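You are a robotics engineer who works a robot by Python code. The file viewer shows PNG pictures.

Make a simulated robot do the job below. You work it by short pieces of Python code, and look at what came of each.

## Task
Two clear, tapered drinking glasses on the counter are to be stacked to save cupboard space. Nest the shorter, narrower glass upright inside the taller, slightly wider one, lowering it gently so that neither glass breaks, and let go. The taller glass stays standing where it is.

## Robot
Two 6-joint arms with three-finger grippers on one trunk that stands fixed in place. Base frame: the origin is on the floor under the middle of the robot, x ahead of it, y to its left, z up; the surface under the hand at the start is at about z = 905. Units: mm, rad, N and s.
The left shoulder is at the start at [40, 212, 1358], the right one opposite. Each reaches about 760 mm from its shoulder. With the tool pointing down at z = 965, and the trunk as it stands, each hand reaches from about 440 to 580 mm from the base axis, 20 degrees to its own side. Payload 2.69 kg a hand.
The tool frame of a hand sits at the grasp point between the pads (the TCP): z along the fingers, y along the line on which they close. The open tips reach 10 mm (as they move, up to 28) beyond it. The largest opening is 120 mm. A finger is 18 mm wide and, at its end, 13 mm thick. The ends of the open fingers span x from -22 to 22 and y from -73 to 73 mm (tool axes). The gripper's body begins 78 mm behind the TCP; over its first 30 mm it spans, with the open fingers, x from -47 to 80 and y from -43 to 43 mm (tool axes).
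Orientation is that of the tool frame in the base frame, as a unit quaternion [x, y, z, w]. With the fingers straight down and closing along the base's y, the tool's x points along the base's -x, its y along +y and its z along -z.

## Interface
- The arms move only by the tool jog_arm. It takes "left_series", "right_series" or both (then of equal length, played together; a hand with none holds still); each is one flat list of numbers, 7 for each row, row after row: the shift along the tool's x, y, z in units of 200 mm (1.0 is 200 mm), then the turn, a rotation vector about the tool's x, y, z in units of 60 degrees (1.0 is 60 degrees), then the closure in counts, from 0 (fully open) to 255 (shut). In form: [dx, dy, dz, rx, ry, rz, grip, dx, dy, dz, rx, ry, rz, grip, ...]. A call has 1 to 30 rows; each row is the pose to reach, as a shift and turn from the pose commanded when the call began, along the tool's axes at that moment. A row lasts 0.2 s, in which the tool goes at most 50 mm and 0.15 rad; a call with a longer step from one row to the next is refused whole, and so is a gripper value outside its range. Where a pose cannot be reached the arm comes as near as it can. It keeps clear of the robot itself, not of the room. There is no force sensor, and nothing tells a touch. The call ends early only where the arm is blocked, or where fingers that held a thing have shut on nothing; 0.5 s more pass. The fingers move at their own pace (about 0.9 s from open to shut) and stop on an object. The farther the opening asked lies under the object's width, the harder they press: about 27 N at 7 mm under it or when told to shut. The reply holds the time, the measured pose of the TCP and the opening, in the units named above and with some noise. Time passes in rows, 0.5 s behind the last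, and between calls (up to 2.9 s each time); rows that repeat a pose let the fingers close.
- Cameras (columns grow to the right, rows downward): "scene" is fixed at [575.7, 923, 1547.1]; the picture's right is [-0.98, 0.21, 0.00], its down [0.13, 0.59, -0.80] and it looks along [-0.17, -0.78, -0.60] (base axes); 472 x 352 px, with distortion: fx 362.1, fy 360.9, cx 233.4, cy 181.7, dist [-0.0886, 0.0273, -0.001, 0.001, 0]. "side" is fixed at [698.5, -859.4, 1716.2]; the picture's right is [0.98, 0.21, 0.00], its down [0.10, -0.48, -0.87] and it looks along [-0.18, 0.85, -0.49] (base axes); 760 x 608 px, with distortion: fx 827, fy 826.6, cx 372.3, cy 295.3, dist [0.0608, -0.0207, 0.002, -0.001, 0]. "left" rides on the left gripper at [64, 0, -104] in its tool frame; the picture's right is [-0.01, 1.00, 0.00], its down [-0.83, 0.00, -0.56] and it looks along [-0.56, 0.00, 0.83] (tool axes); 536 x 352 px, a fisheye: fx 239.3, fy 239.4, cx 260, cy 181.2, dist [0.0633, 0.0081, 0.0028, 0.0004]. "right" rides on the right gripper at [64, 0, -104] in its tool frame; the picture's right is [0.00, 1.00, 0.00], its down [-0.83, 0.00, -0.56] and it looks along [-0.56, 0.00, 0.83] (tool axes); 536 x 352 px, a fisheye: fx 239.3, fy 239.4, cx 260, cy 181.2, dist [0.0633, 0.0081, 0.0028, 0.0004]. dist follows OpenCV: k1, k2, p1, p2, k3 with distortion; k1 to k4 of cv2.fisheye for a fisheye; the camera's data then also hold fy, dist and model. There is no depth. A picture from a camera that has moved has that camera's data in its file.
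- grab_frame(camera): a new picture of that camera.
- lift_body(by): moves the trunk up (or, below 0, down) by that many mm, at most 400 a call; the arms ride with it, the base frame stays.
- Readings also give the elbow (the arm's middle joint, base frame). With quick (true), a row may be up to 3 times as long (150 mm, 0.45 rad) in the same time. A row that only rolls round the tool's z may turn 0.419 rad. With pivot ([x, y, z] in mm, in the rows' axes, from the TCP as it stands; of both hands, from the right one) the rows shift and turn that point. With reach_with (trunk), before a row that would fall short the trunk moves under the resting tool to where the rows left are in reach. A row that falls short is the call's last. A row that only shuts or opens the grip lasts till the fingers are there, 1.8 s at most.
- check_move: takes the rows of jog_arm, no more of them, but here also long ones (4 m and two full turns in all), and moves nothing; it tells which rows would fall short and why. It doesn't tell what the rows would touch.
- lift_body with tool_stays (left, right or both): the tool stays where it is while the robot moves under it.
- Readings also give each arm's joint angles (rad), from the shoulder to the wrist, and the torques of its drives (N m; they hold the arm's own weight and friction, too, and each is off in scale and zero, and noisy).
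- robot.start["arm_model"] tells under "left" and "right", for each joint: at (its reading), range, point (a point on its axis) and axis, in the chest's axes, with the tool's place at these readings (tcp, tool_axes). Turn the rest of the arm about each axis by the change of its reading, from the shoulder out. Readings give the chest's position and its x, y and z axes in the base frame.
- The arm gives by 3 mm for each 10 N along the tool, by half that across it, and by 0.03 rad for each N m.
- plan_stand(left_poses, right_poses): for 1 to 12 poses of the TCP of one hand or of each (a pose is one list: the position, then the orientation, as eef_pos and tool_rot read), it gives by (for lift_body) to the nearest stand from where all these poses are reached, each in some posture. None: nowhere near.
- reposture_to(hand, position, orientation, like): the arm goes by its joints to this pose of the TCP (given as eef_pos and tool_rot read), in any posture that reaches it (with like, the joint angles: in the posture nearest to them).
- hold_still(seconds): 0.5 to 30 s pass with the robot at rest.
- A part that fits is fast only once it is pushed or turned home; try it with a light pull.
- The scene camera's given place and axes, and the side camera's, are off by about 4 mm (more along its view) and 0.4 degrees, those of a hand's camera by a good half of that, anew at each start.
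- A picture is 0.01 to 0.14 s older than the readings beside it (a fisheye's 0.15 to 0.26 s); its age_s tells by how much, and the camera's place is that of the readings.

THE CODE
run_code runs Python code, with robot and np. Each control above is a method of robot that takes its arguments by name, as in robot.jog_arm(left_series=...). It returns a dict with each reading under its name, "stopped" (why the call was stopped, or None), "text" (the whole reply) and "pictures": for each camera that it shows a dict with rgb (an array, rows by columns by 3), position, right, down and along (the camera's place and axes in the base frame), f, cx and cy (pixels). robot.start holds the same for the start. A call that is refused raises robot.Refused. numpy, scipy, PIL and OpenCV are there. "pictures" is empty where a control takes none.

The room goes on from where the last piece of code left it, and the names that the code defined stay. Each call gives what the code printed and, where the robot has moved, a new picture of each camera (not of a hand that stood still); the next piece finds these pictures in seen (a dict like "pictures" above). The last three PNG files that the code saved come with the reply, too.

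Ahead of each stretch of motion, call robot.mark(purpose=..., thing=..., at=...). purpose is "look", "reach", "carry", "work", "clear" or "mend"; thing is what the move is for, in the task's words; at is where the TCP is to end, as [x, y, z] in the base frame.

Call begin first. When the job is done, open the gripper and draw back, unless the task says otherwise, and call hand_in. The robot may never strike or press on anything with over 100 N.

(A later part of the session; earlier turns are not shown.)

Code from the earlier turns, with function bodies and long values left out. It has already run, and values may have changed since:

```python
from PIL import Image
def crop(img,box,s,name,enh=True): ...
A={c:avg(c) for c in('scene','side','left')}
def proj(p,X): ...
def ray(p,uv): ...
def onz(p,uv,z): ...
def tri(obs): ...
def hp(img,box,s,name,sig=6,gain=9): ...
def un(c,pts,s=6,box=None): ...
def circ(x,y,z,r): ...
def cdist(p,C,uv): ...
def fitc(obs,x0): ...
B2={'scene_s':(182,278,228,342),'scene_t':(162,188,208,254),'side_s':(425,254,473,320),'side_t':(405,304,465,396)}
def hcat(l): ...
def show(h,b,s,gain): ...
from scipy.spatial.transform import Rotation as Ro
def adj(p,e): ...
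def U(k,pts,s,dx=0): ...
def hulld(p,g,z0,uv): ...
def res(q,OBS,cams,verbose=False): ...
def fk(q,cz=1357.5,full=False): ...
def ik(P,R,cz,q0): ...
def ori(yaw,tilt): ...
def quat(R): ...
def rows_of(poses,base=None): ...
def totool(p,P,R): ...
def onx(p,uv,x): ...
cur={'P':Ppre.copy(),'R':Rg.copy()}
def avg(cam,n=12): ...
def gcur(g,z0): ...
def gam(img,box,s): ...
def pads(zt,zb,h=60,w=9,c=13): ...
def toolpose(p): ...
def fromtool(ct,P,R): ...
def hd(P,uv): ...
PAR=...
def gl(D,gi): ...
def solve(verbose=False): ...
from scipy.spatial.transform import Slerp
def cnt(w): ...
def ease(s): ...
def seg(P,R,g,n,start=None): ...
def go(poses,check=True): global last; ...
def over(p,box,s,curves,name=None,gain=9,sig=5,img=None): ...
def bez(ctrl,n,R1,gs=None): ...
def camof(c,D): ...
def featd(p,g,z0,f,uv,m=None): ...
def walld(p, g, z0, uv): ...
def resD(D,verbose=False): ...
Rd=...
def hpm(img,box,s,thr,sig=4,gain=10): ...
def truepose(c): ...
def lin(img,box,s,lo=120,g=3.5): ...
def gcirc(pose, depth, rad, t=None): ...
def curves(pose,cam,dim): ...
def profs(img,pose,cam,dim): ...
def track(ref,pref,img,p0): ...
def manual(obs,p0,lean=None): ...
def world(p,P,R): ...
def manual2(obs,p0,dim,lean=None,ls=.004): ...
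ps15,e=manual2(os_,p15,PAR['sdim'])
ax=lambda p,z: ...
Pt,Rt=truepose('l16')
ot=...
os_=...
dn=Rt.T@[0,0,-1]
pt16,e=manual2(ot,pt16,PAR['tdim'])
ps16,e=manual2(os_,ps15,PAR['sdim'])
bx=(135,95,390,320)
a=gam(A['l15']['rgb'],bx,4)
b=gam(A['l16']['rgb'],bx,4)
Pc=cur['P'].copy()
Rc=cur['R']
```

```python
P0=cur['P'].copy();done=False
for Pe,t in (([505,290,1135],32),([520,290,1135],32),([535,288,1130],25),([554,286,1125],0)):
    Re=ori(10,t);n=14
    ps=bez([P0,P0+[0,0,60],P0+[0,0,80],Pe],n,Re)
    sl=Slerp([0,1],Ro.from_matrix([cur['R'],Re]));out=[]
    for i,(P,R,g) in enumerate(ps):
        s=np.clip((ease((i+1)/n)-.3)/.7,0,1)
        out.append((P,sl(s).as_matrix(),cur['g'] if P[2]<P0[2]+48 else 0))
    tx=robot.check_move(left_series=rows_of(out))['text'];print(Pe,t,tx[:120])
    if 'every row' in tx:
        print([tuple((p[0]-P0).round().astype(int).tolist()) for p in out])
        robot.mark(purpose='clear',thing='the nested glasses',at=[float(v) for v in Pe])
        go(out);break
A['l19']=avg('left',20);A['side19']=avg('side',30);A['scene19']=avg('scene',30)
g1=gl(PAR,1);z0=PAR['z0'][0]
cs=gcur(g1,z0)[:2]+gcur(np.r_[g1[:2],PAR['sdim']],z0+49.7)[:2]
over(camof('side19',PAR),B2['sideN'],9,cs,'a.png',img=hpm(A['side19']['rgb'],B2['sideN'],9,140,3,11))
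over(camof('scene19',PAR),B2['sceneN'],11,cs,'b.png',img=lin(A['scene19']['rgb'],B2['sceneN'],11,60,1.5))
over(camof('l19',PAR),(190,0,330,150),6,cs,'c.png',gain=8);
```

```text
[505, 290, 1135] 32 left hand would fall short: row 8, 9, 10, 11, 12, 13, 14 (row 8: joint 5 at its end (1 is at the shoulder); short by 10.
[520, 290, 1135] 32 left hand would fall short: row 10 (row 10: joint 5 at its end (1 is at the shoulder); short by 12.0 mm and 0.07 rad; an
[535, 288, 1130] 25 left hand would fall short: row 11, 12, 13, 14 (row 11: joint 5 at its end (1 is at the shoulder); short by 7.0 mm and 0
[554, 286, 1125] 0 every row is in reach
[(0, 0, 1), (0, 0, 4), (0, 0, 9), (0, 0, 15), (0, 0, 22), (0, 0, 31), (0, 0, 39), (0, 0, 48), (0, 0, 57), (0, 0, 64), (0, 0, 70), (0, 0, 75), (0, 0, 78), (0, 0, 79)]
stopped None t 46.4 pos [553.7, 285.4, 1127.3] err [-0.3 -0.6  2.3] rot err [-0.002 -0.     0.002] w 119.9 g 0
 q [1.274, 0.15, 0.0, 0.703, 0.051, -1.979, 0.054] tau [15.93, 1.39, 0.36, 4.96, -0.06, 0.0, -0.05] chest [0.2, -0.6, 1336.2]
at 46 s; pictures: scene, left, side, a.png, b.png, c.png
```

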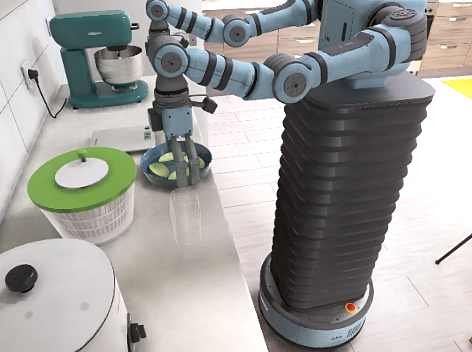

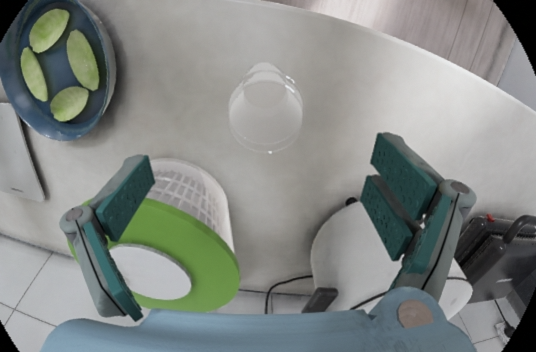

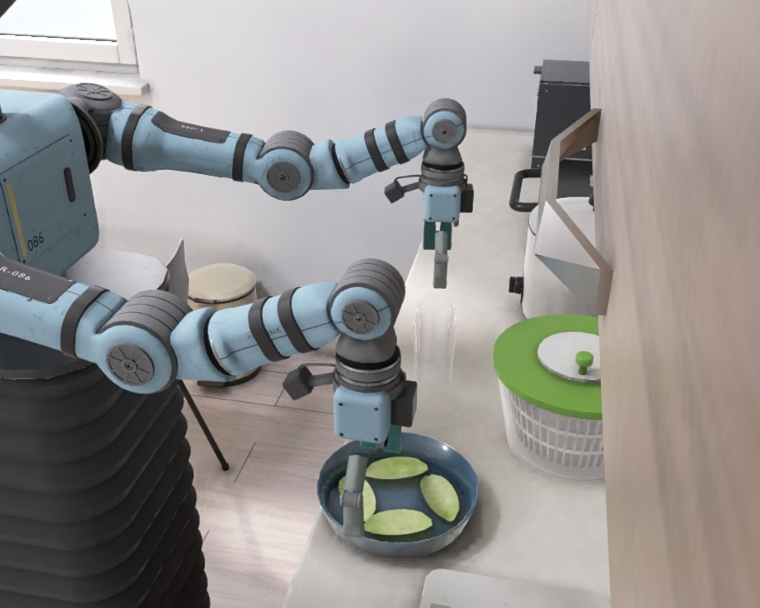

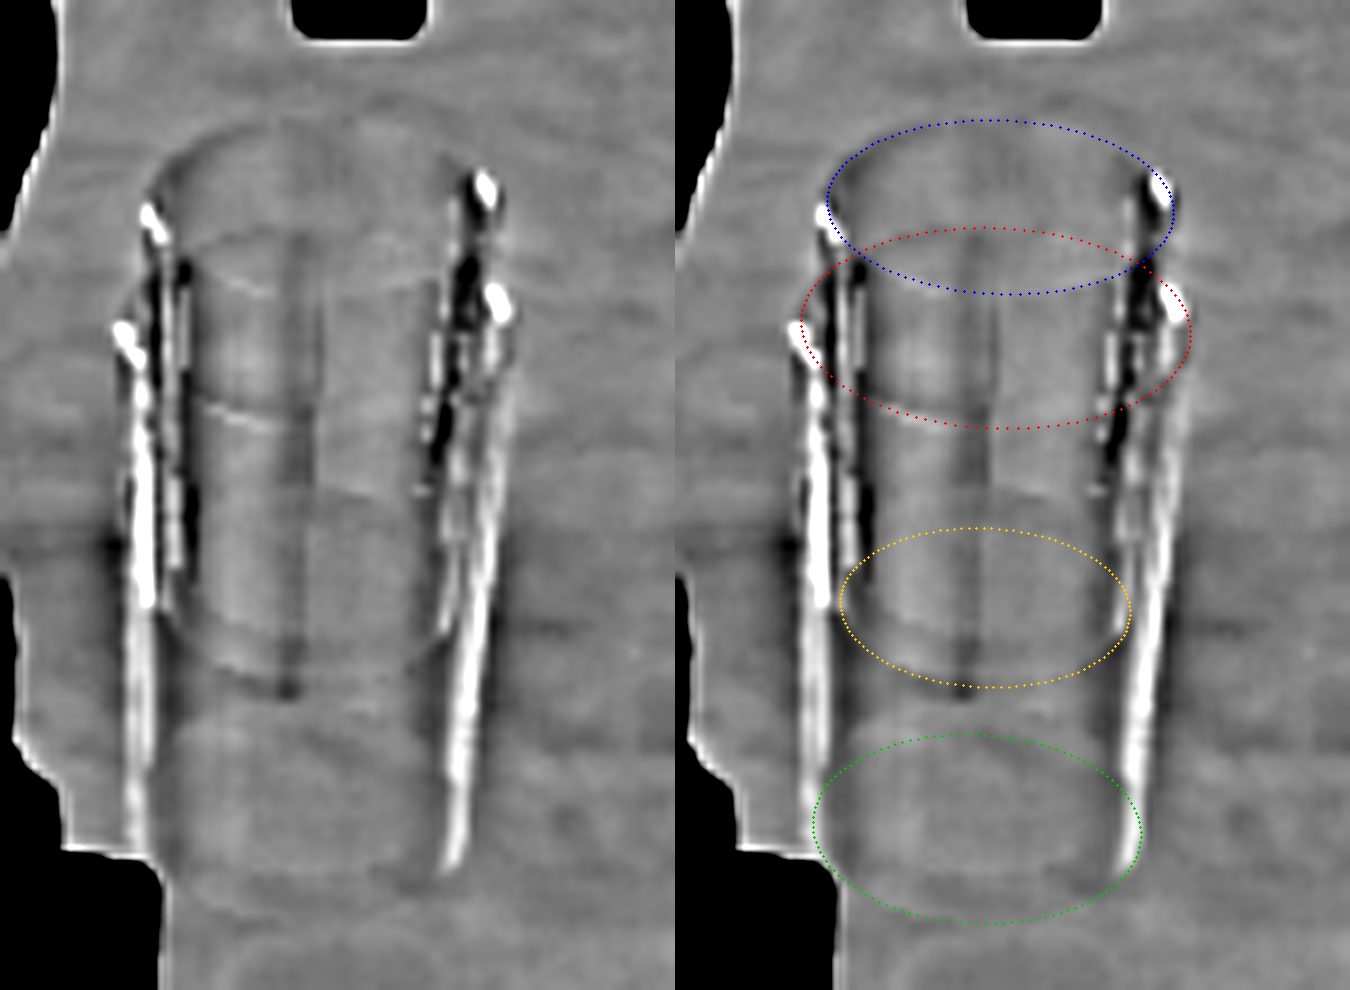

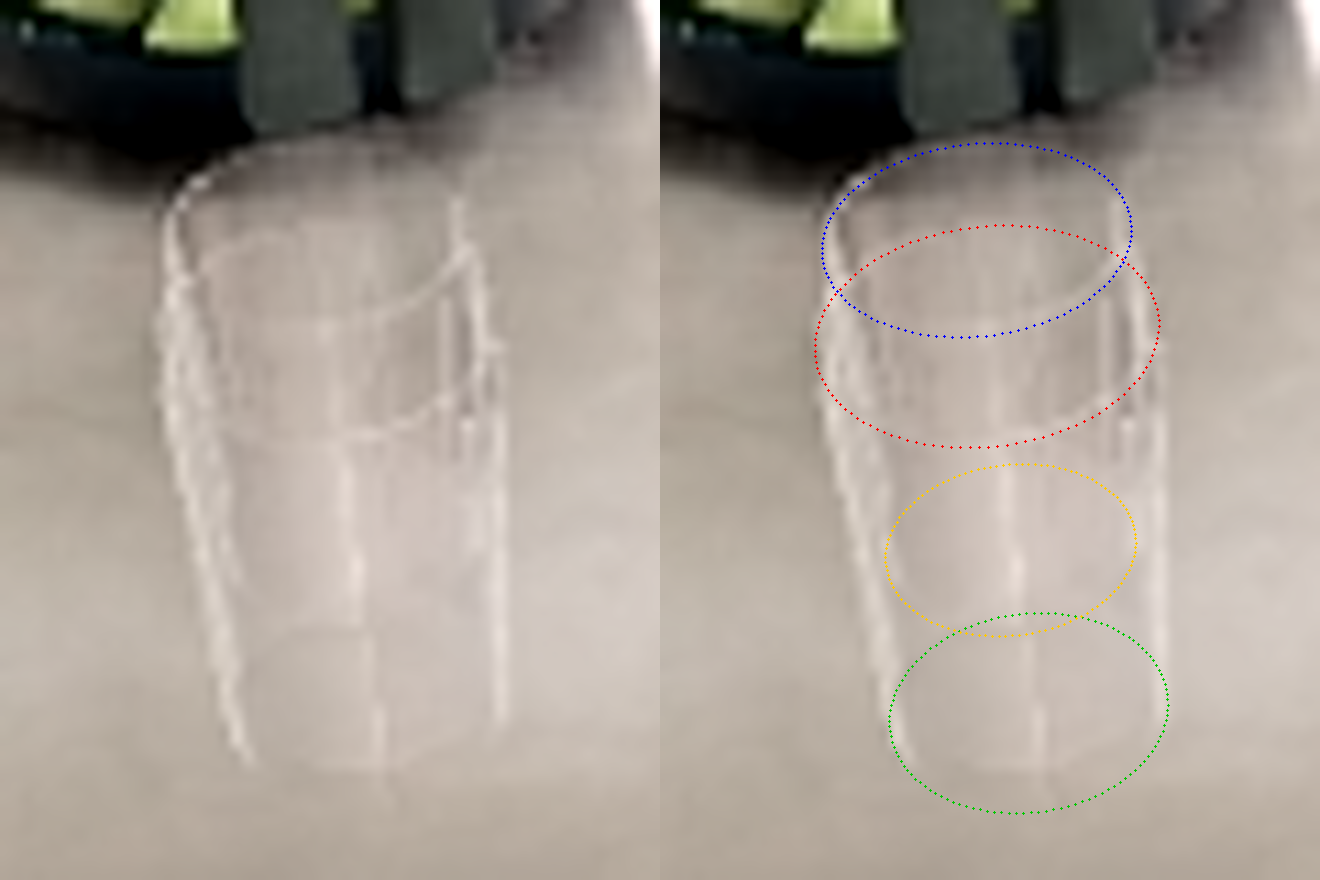

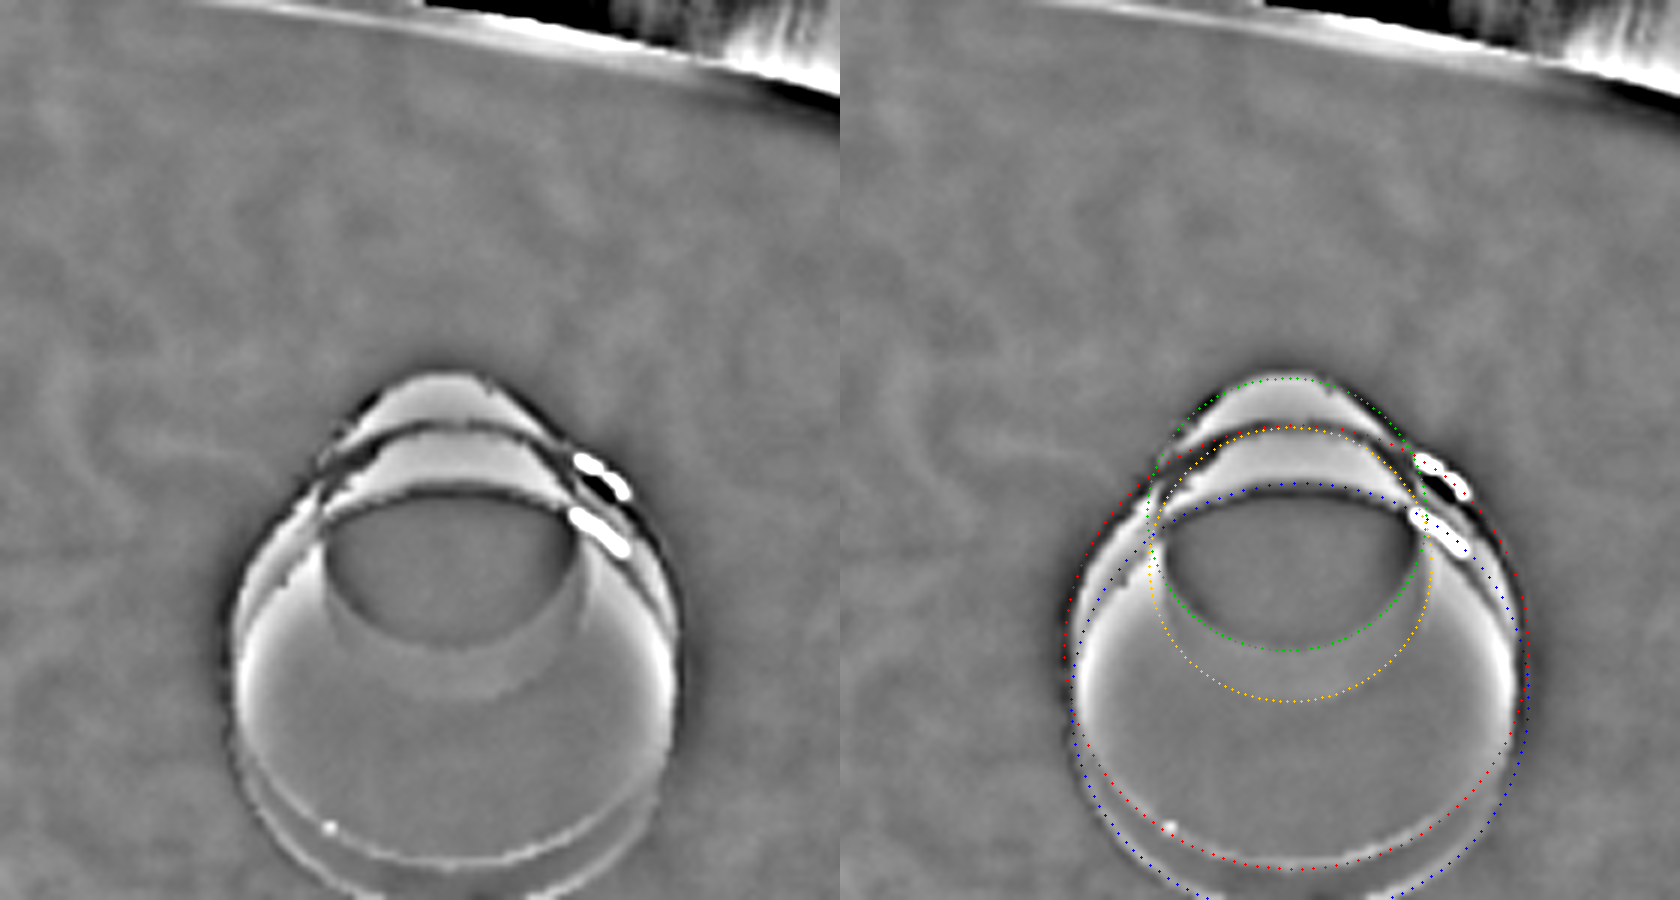

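Request:
hand_in()

```text
Handed in.
```

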